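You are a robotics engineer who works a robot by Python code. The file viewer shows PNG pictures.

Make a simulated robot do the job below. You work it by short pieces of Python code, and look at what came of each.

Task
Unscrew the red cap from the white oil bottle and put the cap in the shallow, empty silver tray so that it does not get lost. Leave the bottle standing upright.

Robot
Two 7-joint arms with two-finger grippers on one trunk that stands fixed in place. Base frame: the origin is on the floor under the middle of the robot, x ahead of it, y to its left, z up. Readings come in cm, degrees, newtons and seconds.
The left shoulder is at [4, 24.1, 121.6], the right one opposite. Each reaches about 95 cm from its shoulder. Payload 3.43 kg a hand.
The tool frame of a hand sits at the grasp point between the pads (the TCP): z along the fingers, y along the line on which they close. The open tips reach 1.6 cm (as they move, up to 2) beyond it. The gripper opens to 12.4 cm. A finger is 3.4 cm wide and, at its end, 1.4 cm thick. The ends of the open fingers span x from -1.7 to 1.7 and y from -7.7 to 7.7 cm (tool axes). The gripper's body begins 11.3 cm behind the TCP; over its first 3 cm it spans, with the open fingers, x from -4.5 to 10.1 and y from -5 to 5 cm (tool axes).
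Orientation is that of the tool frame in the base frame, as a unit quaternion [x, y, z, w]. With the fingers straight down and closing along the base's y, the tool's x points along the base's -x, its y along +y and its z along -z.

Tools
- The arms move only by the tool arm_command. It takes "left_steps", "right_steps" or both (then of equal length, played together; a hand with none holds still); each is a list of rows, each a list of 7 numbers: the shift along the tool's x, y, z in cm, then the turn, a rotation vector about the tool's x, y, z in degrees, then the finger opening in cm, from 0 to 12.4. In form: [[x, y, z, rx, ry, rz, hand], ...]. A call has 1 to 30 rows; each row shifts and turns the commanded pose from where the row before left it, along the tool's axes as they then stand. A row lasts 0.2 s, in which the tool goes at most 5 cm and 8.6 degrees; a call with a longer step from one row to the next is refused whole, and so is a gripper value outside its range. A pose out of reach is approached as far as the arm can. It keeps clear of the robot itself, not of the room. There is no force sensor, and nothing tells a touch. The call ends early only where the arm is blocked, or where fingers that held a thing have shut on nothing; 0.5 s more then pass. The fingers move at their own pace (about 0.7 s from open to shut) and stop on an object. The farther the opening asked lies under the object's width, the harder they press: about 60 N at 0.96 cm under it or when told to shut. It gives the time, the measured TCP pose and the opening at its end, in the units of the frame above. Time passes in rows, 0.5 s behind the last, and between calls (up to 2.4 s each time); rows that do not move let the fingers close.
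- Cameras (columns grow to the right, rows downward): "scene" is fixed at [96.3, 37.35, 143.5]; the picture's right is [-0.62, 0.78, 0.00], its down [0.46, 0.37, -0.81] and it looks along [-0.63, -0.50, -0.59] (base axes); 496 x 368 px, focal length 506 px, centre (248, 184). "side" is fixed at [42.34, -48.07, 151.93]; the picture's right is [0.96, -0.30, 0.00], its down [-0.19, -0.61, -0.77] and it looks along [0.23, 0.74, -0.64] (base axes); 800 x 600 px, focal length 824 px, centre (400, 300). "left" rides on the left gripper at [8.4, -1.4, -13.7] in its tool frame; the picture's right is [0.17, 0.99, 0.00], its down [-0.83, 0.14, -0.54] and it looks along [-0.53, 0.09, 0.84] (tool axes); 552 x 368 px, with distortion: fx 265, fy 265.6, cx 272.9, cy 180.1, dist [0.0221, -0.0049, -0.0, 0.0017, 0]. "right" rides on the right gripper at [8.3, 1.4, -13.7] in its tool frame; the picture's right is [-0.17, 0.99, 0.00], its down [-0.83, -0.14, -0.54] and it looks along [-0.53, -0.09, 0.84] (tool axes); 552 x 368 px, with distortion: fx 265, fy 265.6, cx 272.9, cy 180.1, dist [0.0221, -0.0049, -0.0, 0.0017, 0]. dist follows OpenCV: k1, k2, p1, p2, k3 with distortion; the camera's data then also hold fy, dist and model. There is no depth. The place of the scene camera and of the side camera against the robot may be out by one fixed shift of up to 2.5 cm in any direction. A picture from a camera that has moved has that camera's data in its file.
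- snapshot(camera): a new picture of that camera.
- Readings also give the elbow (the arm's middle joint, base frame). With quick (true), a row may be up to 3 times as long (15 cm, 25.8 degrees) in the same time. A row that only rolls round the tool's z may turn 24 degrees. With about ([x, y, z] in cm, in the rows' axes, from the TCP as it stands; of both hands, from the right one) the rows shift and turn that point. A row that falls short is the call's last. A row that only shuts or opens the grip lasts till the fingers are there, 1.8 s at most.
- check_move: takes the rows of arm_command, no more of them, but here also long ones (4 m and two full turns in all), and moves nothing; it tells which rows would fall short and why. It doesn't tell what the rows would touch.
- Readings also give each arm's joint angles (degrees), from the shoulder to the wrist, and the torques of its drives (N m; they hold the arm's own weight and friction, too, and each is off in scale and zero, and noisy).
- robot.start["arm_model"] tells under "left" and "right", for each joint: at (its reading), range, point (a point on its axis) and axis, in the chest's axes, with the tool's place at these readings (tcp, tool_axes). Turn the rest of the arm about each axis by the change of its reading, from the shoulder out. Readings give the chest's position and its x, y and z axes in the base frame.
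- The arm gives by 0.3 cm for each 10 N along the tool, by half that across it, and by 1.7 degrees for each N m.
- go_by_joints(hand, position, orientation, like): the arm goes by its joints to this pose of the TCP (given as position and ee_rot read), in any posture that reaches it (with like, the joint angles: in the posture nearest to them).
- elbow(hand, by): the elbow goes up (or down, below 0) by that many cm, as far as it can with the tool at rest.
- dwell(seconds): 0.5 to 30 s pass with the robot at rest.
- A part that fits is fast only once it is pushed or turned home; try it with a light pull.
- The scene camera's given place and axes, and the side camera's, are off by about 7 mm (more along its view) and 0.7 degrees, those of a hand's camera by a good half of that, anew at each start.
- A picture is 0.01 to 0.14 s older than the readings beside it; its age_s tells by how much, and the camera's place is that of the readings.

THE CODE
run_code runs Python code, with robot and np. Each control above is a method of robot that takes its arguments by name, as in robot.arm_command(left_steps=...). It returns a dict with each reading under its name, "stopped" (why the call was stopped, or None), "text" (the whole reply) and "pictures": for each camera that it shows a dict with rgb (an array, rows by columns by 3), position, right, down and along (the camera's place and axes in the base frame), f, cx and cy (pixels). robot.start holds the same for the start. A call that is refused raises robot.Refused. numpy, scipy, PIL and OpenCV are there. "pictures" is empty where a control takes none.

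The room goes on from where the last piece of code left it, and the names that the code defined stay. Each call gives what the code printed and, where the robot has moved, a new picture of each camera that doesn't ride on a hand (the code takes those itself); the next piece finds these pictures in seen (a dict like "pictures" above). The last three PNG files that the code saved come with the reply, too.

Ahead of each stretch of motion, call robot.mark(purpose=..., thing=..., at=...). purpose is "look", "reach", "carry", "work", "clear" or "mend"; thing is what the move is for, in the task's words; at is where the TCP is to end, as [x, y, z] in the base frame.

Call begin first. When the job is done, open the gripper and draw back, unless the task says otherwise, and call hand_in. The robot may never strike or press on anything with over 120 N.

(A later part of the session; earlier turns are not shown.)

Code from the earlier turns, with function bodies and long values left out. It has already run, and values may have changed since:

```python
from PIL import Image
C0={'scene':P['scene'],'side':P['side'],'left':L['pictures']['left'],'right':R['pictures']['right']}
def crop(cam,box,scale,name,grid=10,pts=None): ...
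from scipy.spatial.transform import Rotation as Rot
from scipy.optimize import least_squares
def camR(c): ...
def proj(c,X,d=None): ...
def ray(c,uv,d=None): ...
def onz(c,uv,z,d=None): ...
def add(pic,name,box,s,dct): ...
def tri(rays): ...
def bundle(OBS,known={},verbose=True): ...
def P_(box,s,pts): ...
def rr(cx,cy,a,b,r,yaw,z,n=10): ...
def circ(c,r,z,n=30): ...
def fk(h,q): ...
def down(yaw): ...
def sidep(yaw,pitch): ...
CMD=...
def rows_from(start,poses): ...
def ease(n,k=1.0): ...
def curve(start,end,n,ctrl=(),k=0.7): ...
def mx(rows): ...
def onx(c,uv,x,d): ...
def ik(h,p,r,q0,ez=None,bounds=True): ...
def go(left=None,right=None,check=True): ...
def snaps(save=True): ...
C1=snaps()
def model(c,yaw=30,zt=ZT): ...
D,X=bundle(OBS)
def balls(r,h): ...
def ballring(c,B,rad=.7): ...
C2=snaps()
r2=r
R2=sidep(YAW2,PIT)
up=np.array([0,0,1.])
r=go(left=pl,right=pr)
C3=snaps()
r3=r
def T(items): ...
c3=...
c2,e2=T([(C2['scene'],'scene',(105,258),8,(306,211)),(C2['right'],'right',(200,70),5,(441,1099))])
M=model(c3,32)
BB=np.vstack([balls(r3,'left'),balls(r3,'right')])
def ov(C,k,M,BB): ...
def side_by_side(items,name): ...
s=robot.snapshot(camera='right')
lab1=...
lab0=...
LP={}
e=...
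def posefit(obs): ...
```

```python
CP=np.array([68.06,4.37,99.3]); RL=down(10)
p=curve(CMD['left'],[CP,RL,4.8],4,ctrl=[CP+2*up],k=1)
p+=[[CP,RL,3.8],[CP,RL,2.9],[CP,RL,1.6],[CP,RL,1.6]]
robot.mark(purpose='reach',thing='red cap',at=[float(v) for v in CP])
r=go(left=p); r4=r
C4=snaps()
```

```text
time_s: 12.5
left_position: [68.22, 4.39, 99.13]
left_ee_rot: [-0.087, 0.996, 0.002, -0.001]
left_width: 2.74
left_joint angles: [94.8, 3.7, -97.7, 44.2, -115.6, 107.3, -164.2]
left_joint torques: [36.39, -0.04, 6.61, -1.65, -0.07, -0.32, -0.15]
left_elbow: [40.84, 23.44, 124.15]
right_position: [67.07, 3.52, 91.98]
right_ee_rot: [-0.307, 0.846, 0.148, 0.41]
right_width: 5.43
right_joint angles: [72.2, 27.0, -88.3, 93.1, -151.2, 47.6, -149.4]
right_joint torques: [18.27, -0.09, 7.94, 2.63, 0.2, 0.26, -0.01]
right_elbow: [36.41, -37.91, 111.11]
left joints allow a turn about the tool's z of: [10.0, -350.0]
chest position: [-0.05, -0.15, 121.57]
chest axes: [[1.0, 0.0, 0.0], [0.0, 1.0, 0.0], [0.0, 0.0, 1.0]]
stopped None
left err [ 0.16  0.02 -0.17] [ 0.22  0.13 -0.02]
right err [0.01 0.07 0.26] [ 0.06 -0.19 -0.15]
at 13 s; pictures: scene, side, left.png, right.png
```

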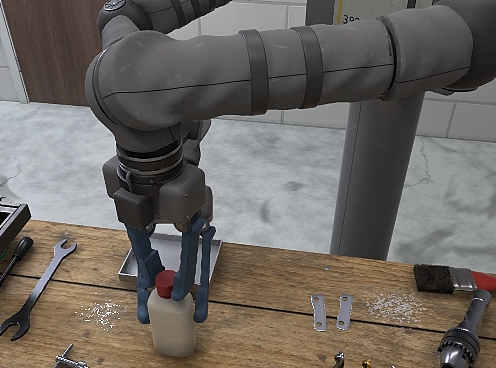

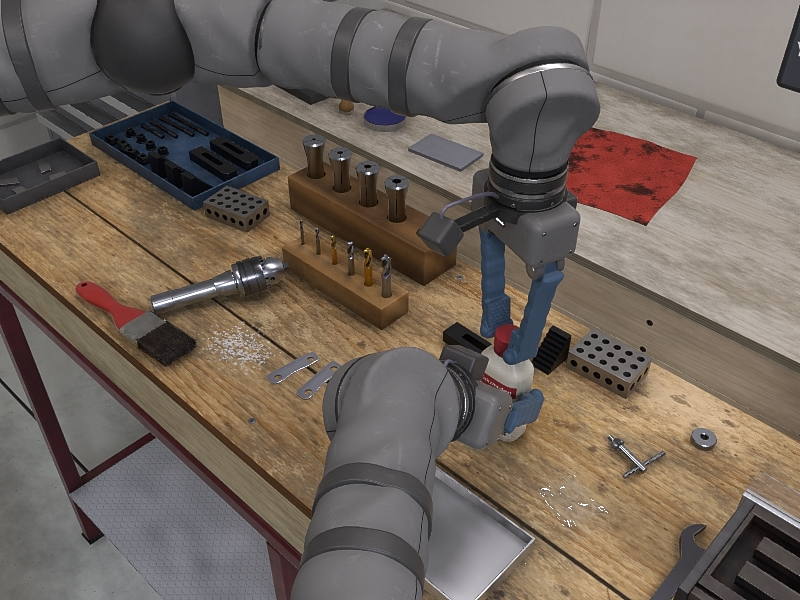

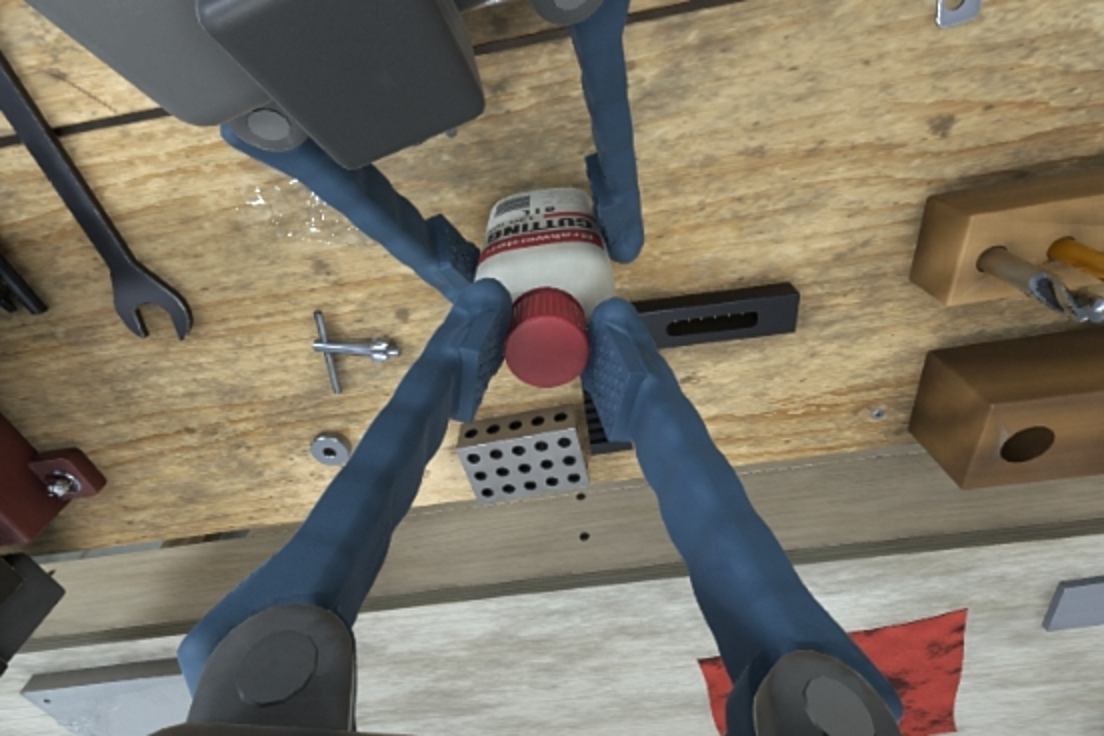

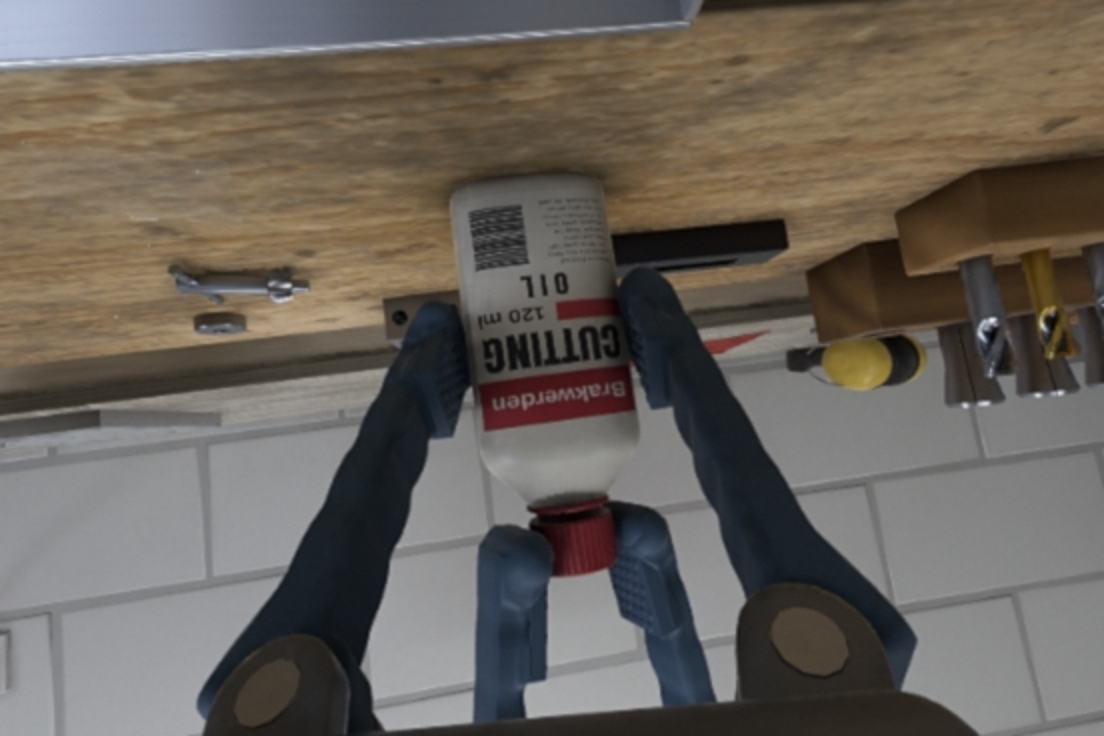

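```python
yawL=10
def turn(steps,rise_per_turn=0.3,w=1.6):
    global yawL
    p=[]; pos=CMD['left'][0].copy(); y=yawL
    for s in steps:
        y+=s; pos=pos+up*rise_per_turn*s/360; p.append([pos,down(y),w])
    r=go(left=p); yawL=y; return r
robot.mark(purpose='work',thing='red cap',at=[float(v) for v in CP])
r=turn([4,6,8,8,8,8,8,8,8])
C5=snaps()
```

```text
time_s: 14.9
left_position: [67.92, 4.37, 99.24]
left_ee_rot: [-0.616, 0.788, -0.004, 0.001]
left_width: 2.74
left_joint angles: [92.6, 4.7, -91.4, 45.7, -122.9, 110.2, -98.6]
left_joint torques: [34.56, 0.0, 6.7, 0.07, 0.18, 0.39, -0.1]
left_elbow: [40.68, 24.22, 123.45]
right_position: [67.05, 3.55, 91.9]
right_ee_rot: [-0.309, 0.846, 0.149, 0.409]
right_width: 5.4
right_joint angles: [72.1, 27.0, -88.2, 93.2, -151.4, 47.5, -149.3]
right_joint torques: [18.67, 0.33, 8.4, 1.68, 0.0, 0.3, 0.07]
right_elbow: [36.26, -37.87, 111.39]
left joints allow a turn about the tool's z of: [70.0, -280.0]
chest position: [-0.05, -0.15, 121.57]
chest axes: [[1.0, 0.0, 0.0], [0.0, 1.0, 0.0], [0.0, 0.0, 1.0]]
stopped None
left err [-0.14  0.   -0.11] [-0.29 -0.37  0.03]
right err [-0.01  0.1   0.18] [ 0.03 -0.09  0.11]
at 15 s; pictures: scene, side, left.png, right.png
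```

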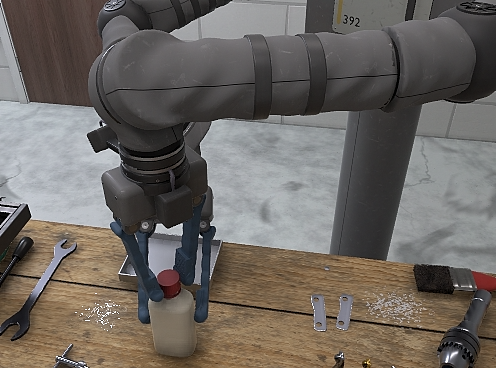

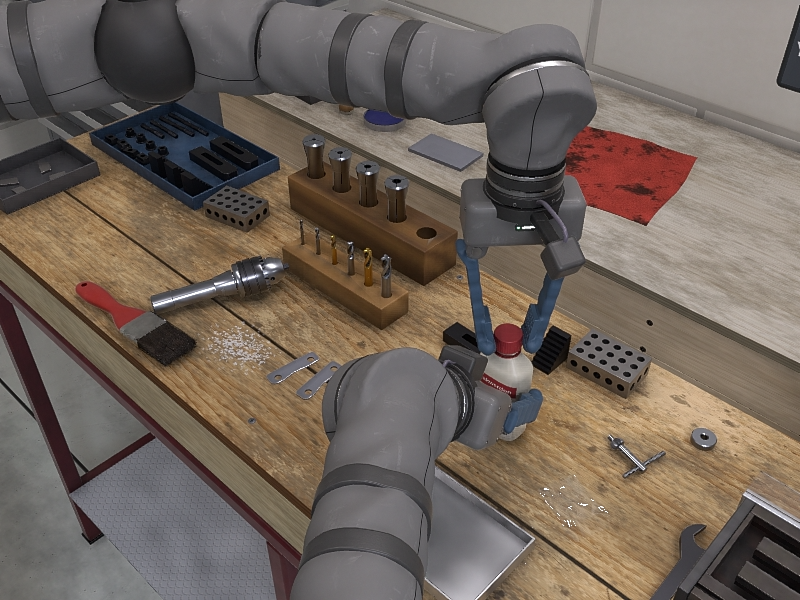

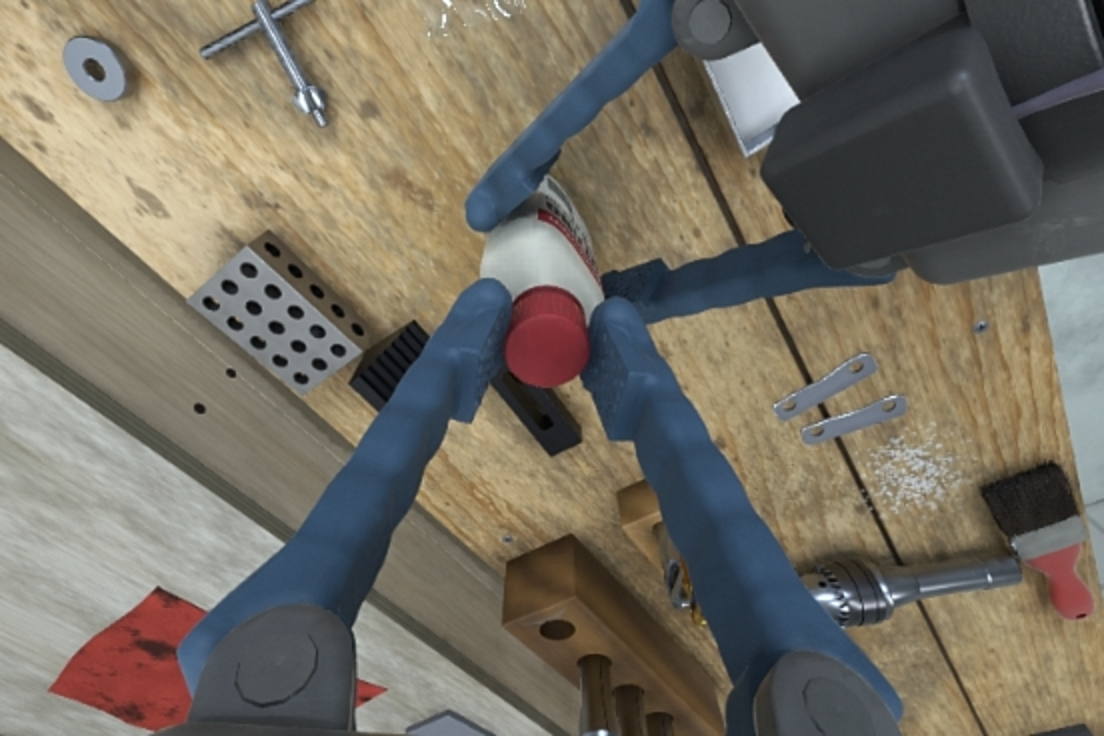

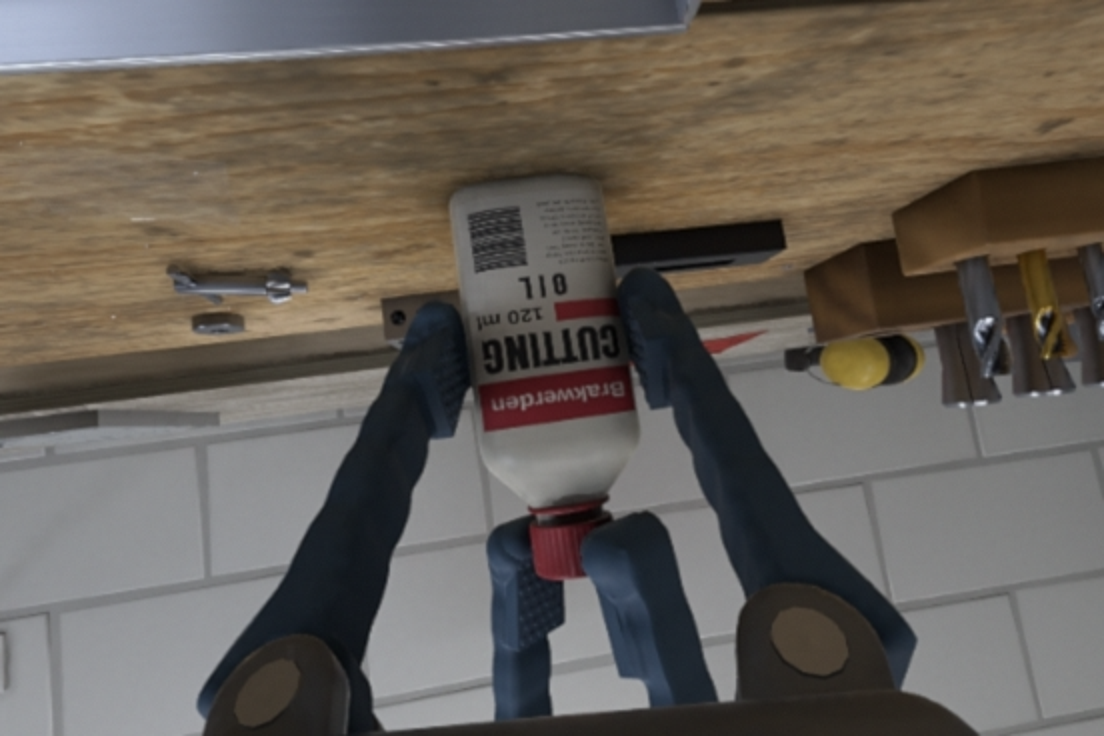

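```python
robot.mark(purpose='work',thing='red cap',at=[float(v) for v in CP+.5*up])
try:
    r=turn([8,14]+[17]*13+[14,8],0.62)
except robot.Refused as ex:
    print('refused',ex)
    r=turn([8.55]*30,0.62)
C6=snaps(); print(yawL)
side_by_side([(C['right'],(240,230,330,310),6,None) for C in (C4,C5,C6)],'a.png')
```

```text
time_s: 19.4
left_position: [68.16, 4.32, 100.03]
left_ee_rot: [0.165, 0.986, -0.001, -0.001]
left_width: 2.74
left_joint angles: [87.0, 3.2, -75.2, 44.2, -144.2, 121.2, 159.1]
left_joint torques: [31.34, -0.61, 5.56, 1.83, 0.21, -0.17, -0.07]
left_elbow: [40.79, 23.31, 120.61]
right_position: [67.04, 3.38, 92.0]
right_ee_rot: [-0.308, 0.847, 0.15, 0.407]
right_width: 5.4
right_joint angles: [72.3, 27.1, -88.3, 93.1, -150.9, 47.6, -149.5]
right_joint torques: [18.07, -0.46, 8.8, 2.66, -0.05, -0.42, 0.0]
right_elbow: [36.19, -38.14, 111.26]
left joints allow a turn about the tool's z of: [340.0, -20.0]
chest position: [-0.08, -0.16, 121.57]
chest axes: [[1.0, 0.0, 0.0002], [0.0, 1.0, 0.0001], [-0.0002, -0.0001, 1.0]]
stopped None
left err [ 0.1  -0.05  0.22] [-0.09  0.13 -0.  ]
right err [-0.02 -0.07  0.28] [0.08 0.2  0.06]
341
at 19 s; pictures: scene, side, left.png, right.png, a.png
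```

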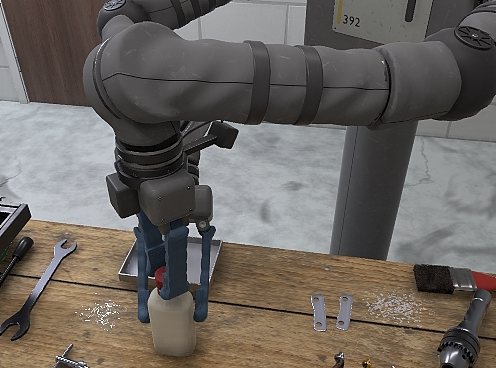

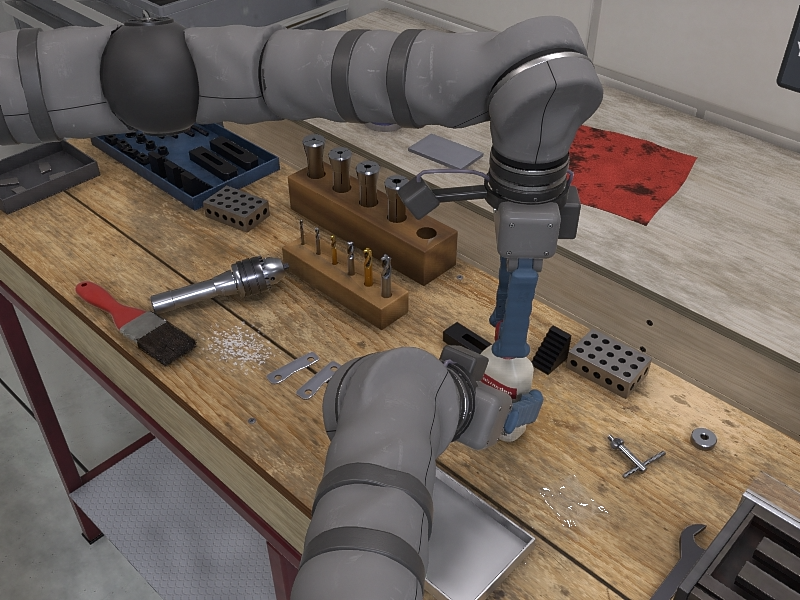

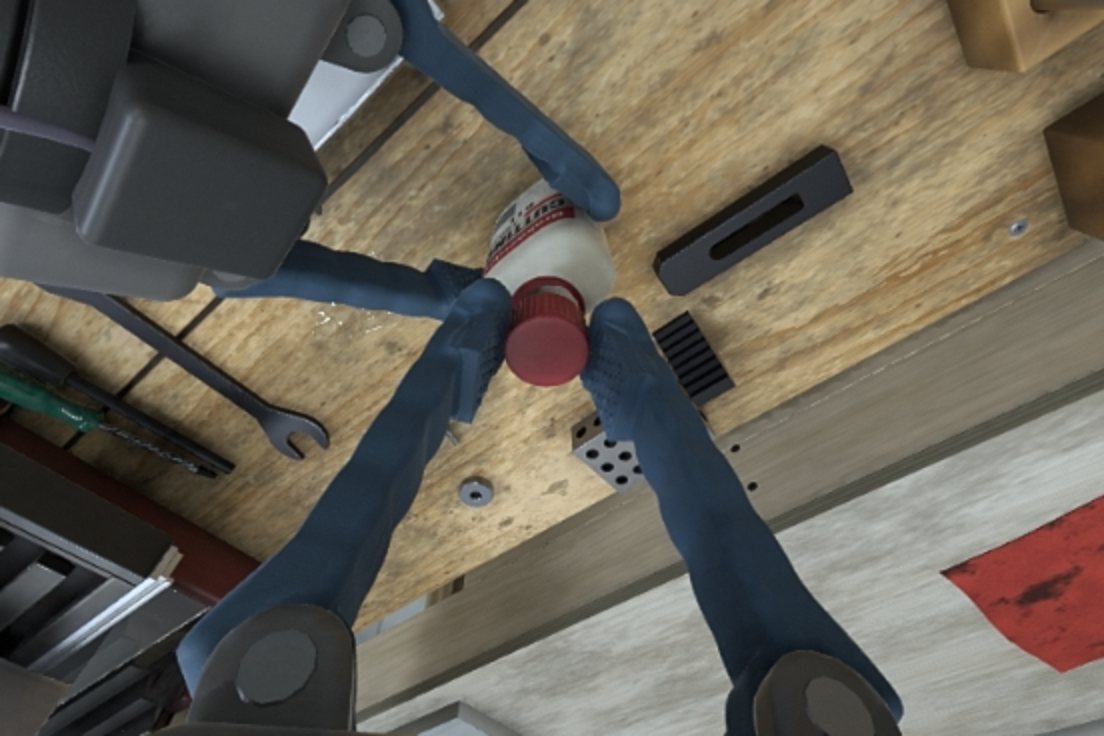

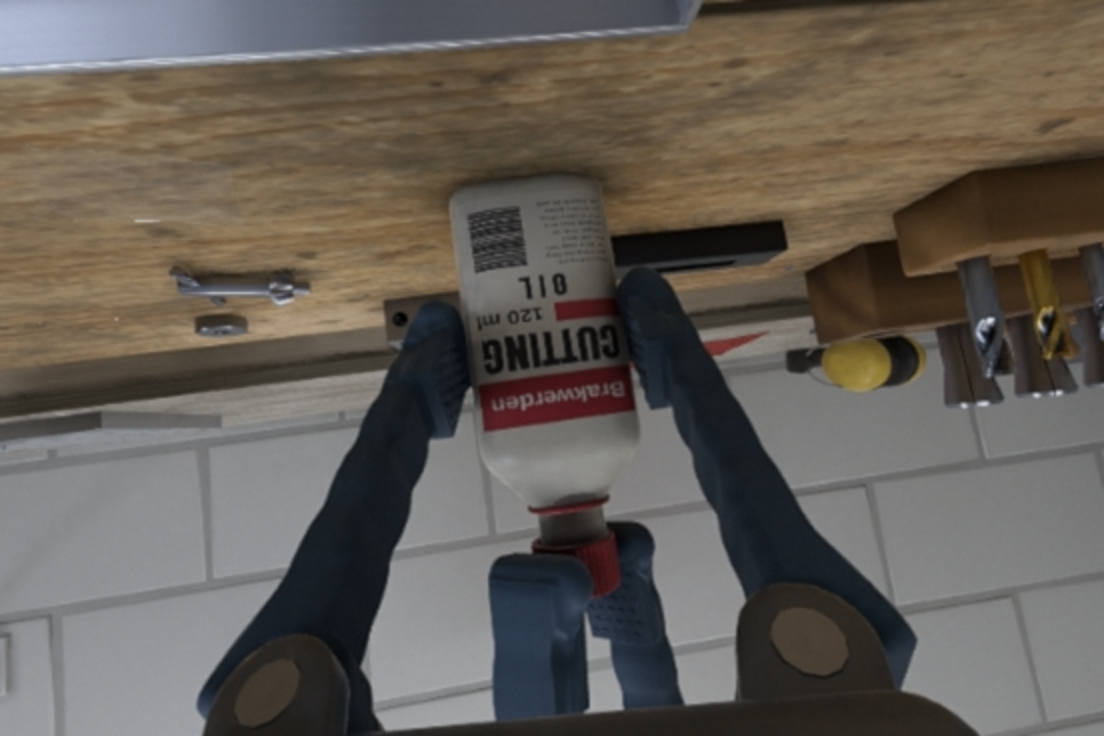

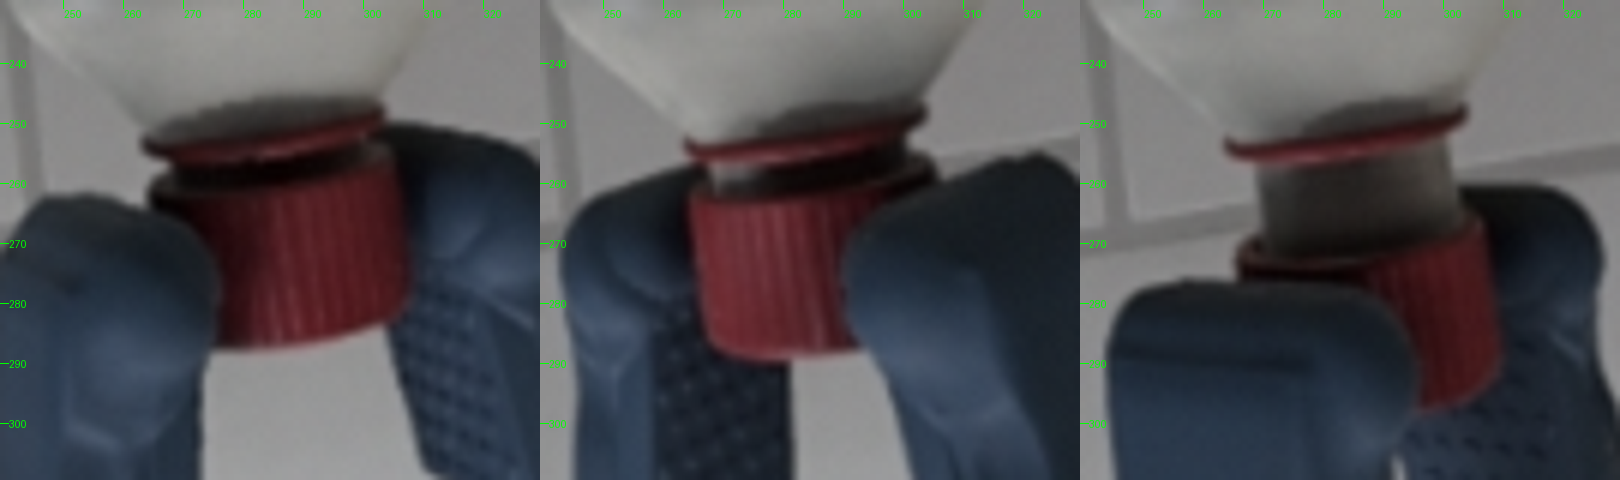

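```python
pos=CMD['left'][0].copy()
p=[[pos+up*.2,down(345),1.6],[pos+up*.45,down(349),1.6],[pos+up*.75,down(351),1.6]]
robot.mark(purpose='work',thing='red cap',at=[float(v) for v in p[-1][0]])
r=go(left=p); yawL=351
C7=snaps(False)
side_by_side([(C['right'],(200,70,340,320),5,None) for C in (C6,C7)],'a.png')
```

```text
time_s: 20.5
left_position: [67.96, 4.37, 100.43]
left_ee_rot: [0.08, 0.997, -0.001, 0.001]
left_width: 2.74
left_joint angles: [87.1, 3.5, -74.1, 44.9, -145.7, 122.5, 168.5]
left_joint torques: [32.82, -0.72, 5.74, 1.83, 0.13, 0.09, -0.11]
left_elbow: [40.7, 23.17, 120.58]
right_position: [67.04, 3.39, 92.0]
right_ee_rot: [-0.308, 0.846, 0.149, 0.409]
right_width: 5.4
right_joint angles: [72.3, 27.1, -88.3, 93.1, -151.0, 47.6, -149.5]
right_joint torques: [18.36, -0.45, 8.49, 2.79, -0.06, -0.17, 0.0]
right_elbow: [36.19, -38.14, 111.26]
left joints allow a turn about the tool's z of: [350.0, -10.0]
chest position: [-0.07, -0.16, 121.57]
chest axes: [[1.0, 0.0, 0.0002], [0.0, 1.0, 0.0001], [-0.0002, -0.0001, 1.0]]
stopped None
left err [-0.1   0.   -0.13] [-0.12 -0.11 -0.18]
right err [-0.02 -0.06  0.28] [ 0.08 -0.08  0.01]
at 20 s; pictures: scene, side, a.png
```

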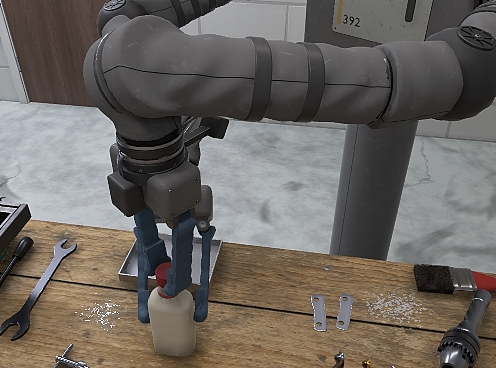

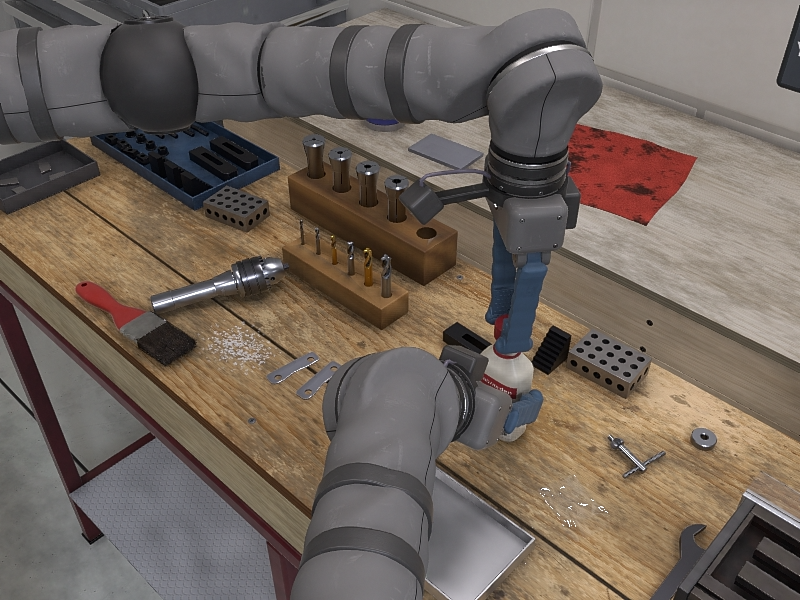

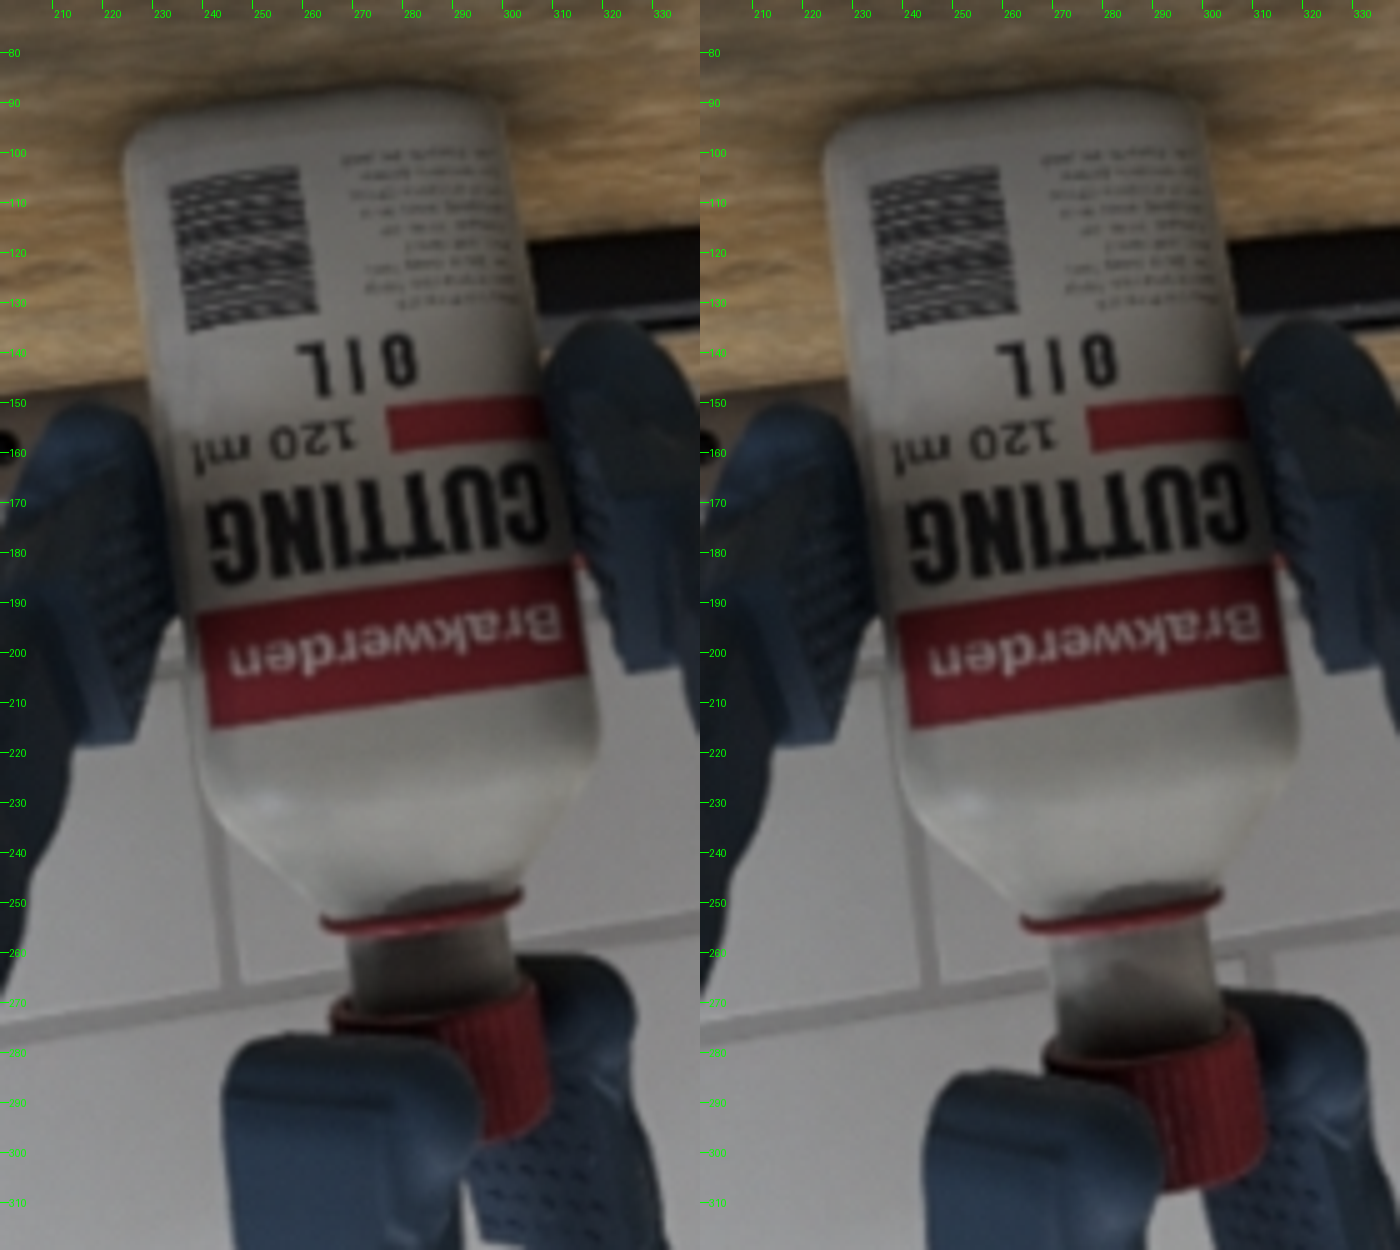

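```python
pos=CMD['left'][0].copy()
p=curve(CMD['left'],[pos+up*2.8,down(343),1.6],4,k=.8)
robot.mark(purpose='carry',thing='red cap',at=[float(v) for v in p[-1][0]])
r=go(left=p); yawL=343
C8=snaps()
# tray floor: inner corner under the rim corners
def under(c,n,uv,xy):
    p,v=ray(c,uv,D[n]); t=((xy-p[:2])@v[:2])/(v[:2]@v[:2]); return p+t*v
TC=np.mean([X[k] for k in ('NL','NR','FL','FR')],axis=0); print(TC)
def inner(k): d=TC[:2]-X[k][:2]; return X[k][:2]+.2*d/np.linalg.norm(d)
print(under(C0['side'],'side',P_((230,330),4,[(768,550)])[0],inner('FL')))
print(under(C0['scene'],'scene',P_((100,220),7,[(135,422)])[0],X['FR'][:2]),under(C0['scene'],'scene',P_((100,220),7,[(765,505)])[0],X['FL'][:2]))
print(under(C1['right'],'right',P_((0,0),2,[(108,34)])[0],inner('FR')))
```

```text
time_s: 21.7
left_position: [67.91, 4.38, 103.42]
left_ee_rot: [0.147, 0.989, -0.001, 0.002]
left_width: 2.74
left_joint angles: [90.3, 3.5, -75.8, 44.5, -143.5, 124.3, 159.9]
left_joint torques: [32.48, -0.39, 5.43, 1.42, 0.27, 0.03, -0.16]
left_elbow: [40.83, 23.43, 122.45]
right_position: [67.04, 3.39, 91.99]
right_ee_rot: [-0.308, 0.846, 0.149, 0.409]
right_width: 5.4
right_joint angles: [72.2, 27.0, -88.3, 93.1, -151.0, 47.6, -149.4]
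right_joint torques: [18.38, -0.4, 8.73, 2.59, -0.02, -0.22, 0.0]
right_elbow: [36.19, -38.14, 111.26]
left joints allow a turn about the tool's z of: [340.0, -20.0]
chest position: [-0.08, -0.16, 121.57]
chest axes: [[1.0, 0.0, 0.0002], [0.0, 1.0, 0.0001], [-0.0002, -0.0001, 1.0]]
stopped None
left err [-0.15  0.01  0.06] [-0.15 -0.21  0.09]
right err [-0.02 -0.06  0.27] [ 0.08 -0.08  0.01]
[57.64 -6.66 87.61]
[58.55  1.54 86.1 ]
[ 65.37 -10.34  86.36] [58.52  1.78 86.2 ]
[ 65.14 -10.17  86.73]
at 22 s; pictures: scene, side, left.png, right.png
```

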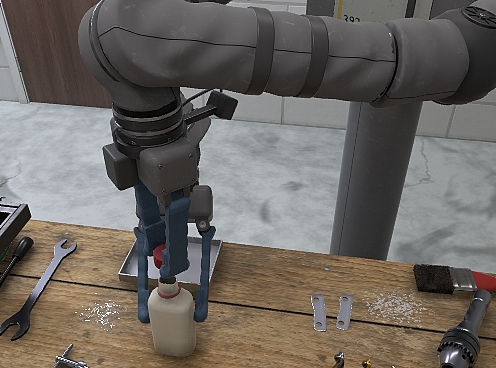

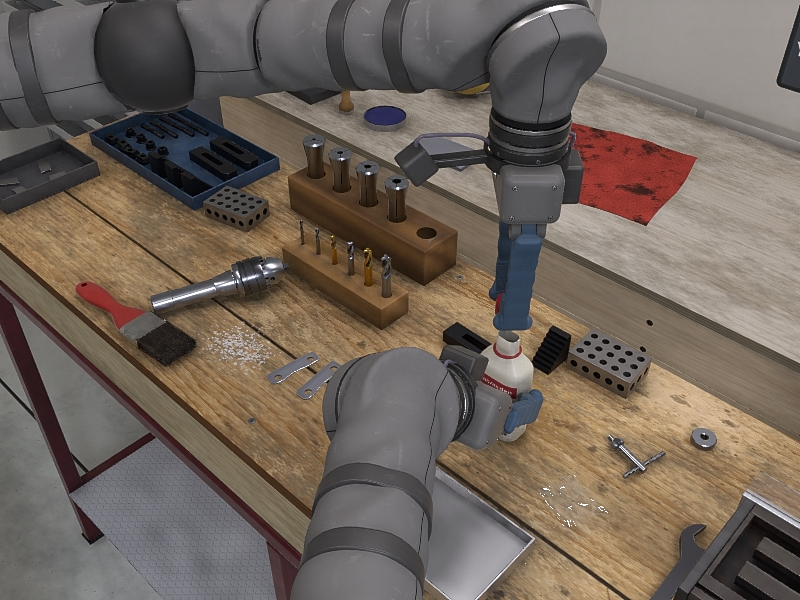

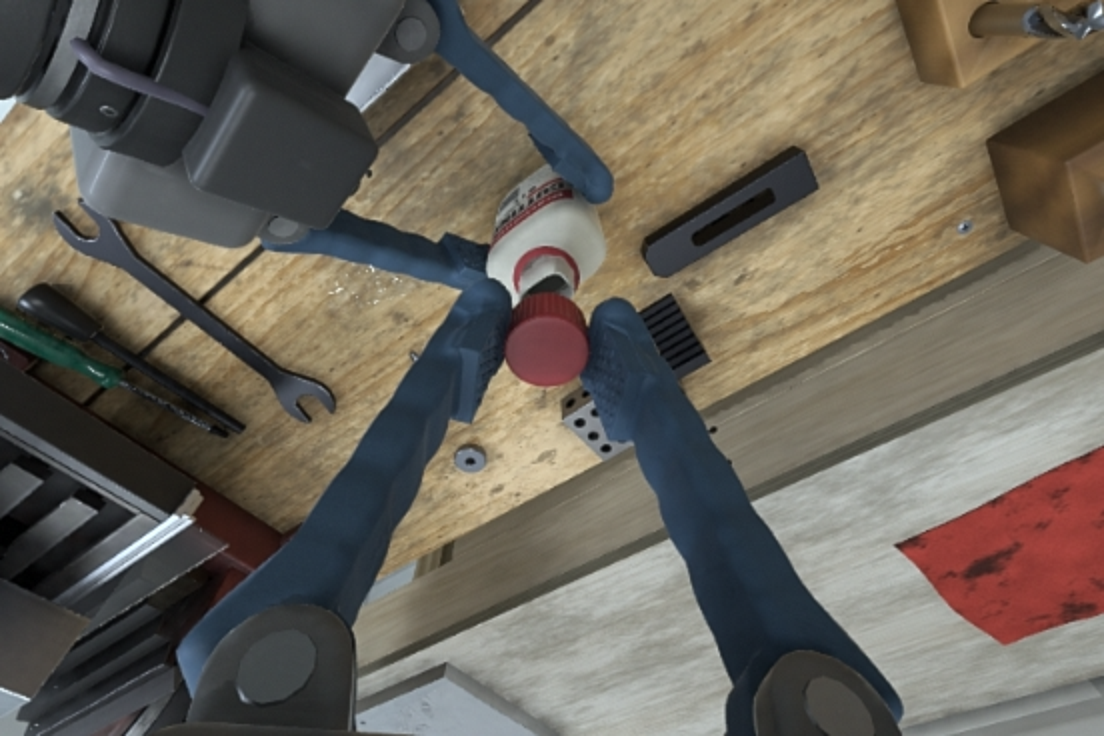

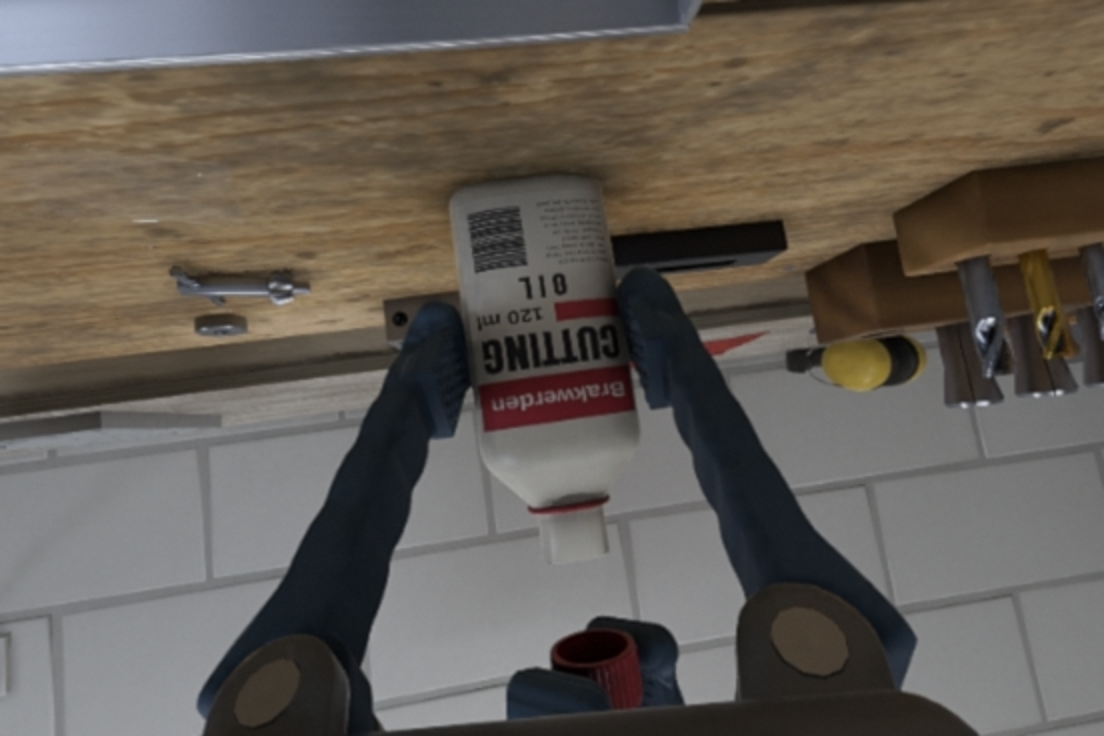

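```python
g=CMD['right'][0].copy(); z2=R2.apply([0,0,1])
p=[[g+.1*up,R2,5.0],[g+.2*up,R2,5.8],[g+.2*up,R2,7.8]]
endR=[np.array([46,-22,103.]),sidep(42,56),9.5]
pp=curve(p[-1],endR,13,ctrl=[g-9*z2,g-16*z2],k=.85)
for i,q in enumerate(pp): q[2]=min(9.5,7.8+.85*(i+1))
p+=pp
print([ (R2.inv().apply(q[0]-g)).round(1).tolist() for q in pp[:5]], mx(rows_from(CMD['right'],p)))
robot.mark(purpose='clear',thing='white oil bottle',at=[float(v) for v in endR[0]])
r=go(right=p)
C9=snaps()
```

```text
[[-0.1, -0.0, -0.8], [-0.1, -0.0, -2.2], [-0.1, -0.0, -4.0], [0.1, -0.1, -6.3], [0.4, -0.2, -8.9]] (np.float64(4.1566722301938235), np.float64(1.9272519837752184))
time_s: 25.9
left_position: [67.92, 4.4, 103.4]
left_ee_rot: [0.147, 0.989, -0.001, 0.001]
left_width: 2.74
left_joint angles: [90.3, 3.5, -75.8, 44.5, -143.4, 124.3, 159.9]
left_joint torques: [32.77, -0.94, 5.55, 1.29, 0.18, -0.01, -0.12]
left_elbow: [40.83, 23.43, 122.45]
right_position: [46.11, -21.9, 103.05]
right_ee_rot: [-0.345, 0.892, 0.105, 0.272]
right_width: 9.54
right_joint angles: [122.2, 71.8, -122.4, 134.8, -112.6, 58.5, -172.8]
right_joint torques: [11.83, -5.26, 9.29, -1.17, -0.06, -0.68, 0.1]
right_elbow: [16.8, -58.05, 127.58]
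right joints allow a turn about the tool's z of: [350.0, 0.0]
chest position: [-0.05, -0.15, 121.57]
chest axes: [[1.0, 0.0, 0.0], [0.0, 1.0, 0.0], [0.0, 0.0, 1.0]]
stopped None
left err [-0.14  0.03  0.04] [-0.13 -0.1   0.09]
right err [0.11 0.1  0.05] [-0.08  0.05  0.28]
at 26 s; pictures: scene, side, left.png, right.png
```

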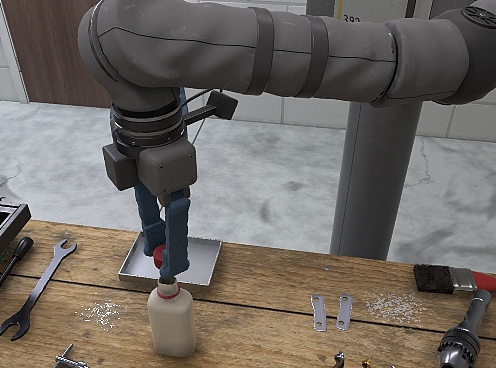

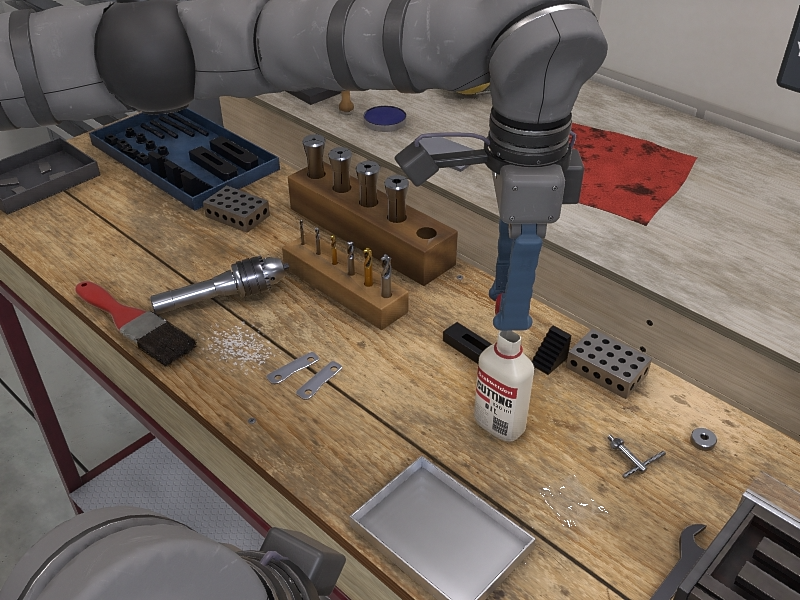

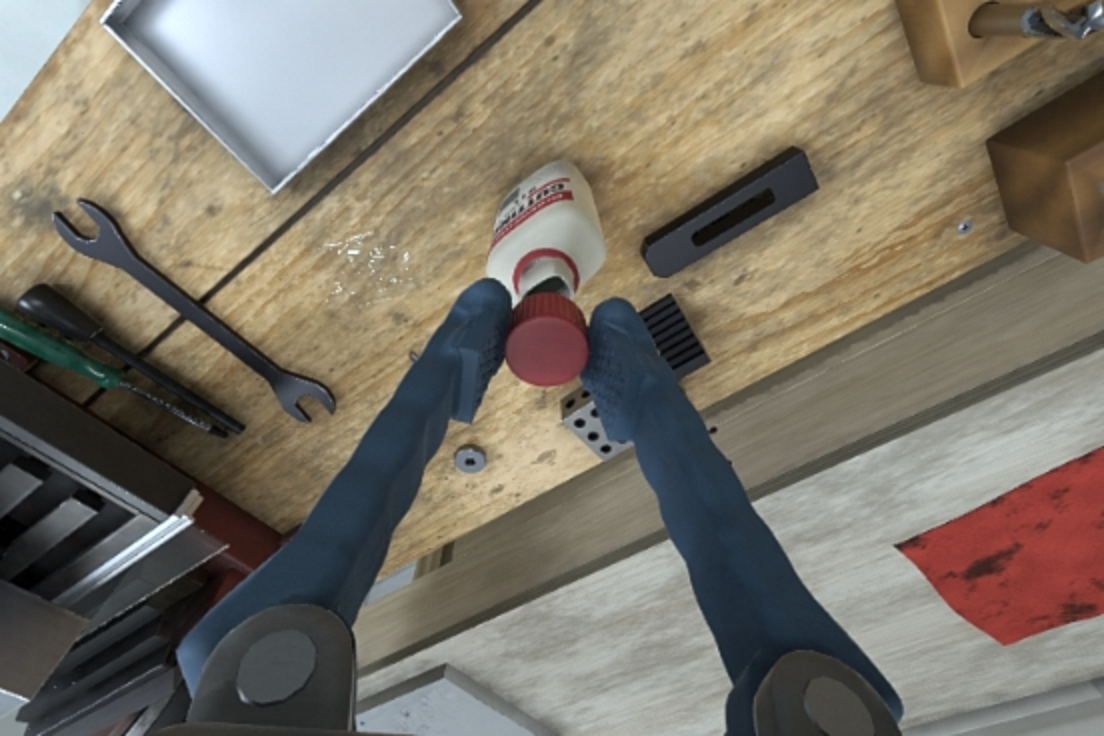

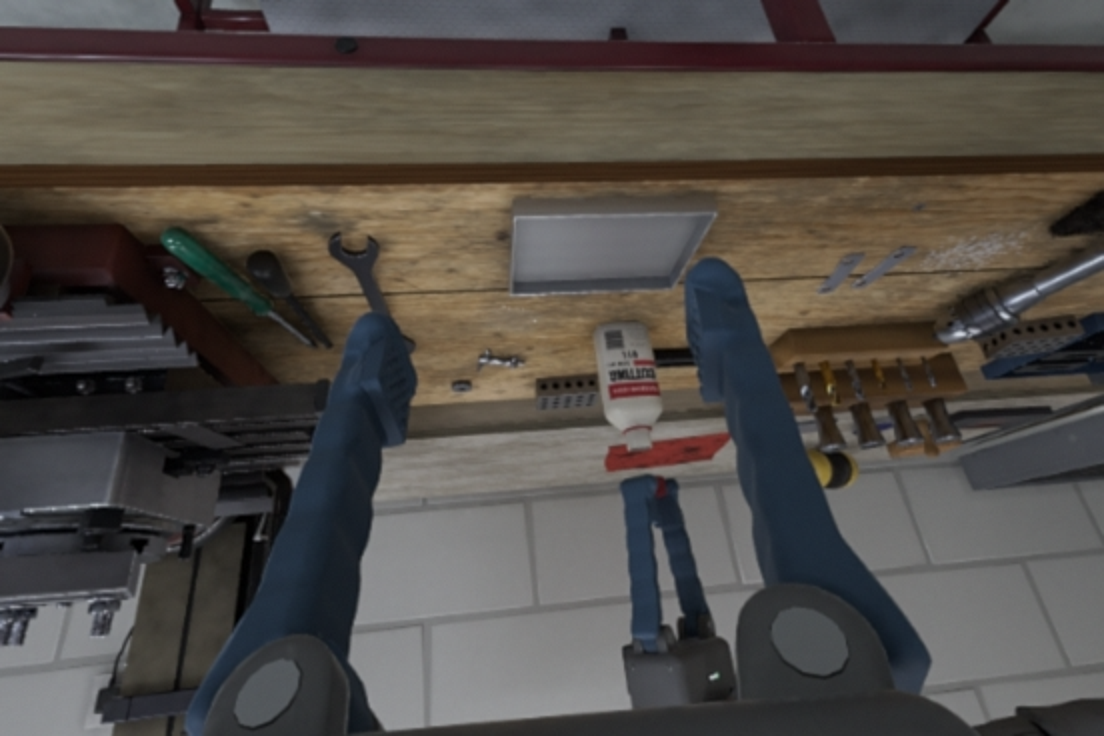

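```python
TP=np.array([57.5,-6.3,88.55])
p=curve(CMD['left'],[TP,down(305),1.6],15,ctrl=[[60,-3.8,104],[57.5,-6.3,98],[57.5,-6.3,91.5]],k=.9)
print(mx(rows_from(CMD['left'],p)))
robot.mark(purpose='carry',thing='red cap',at=[float(v) for v in TP])
r=go(left=p); r10=r
C10=snaps()
for k in ('side','scene'): C10[k]=robot.snapshot(camera=k)['pictures'][k]
side_by_side([(C10['side'],(340,420,540,600),4,None),(C10['scene'],(110,200,230,300),7,None)],'a.png')
```

```text
(np.float64(2.4242937644830986), np.float64(3.668266666666667))
time_s: 29.3
left_position: [57.54, -6.23, 88.44]
left_ee_rot: [0.462, 0.887, -0.002, 0.0]
left_width: 2.74
left_joint angles: [74.8, 1.4, -79.8, 65.7, -144.5, 112.8, 150.6]
left_joint torques: [28.01, -2.43, 6.98, 1.99, 0.2, -0.17, -0.14]
left_elbow: [39.69, 21.81, 112.59]
right_position: [46.09, -21.86, 103.07]
right_ee_rot: [-0.345, 0.892, 0.105, 0.272]
right_width: 9.54
right_joint angles: [122.2, 71.7, -122.4, 134.8, -112.6, 58.7, -172.7]
right_joint torques: [11.57, -4.88, 9.45, -1.46, -0.11, -0.82, 0.04]
right_elbow: [16.8, -58.05, 127.58]
left joints allow a turn about the tool's z of: [330.0, -30.0]
chest position: [-0.05, -0.15, 121.57]
chest axes: [[1.0, 0.0, 0.0], [0.0, 1.0, 0.0], [0.0, 0.0, 1.0]]
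stopped None
left err [ 0.04  0.07 -0.11] [-0.2   0.11 -0.03]
right err [0.09 0.14 0.07] [-0.08  0.05  0.28]
at 29 s; pictures: scene, side, left.png, right.png, a.png
```

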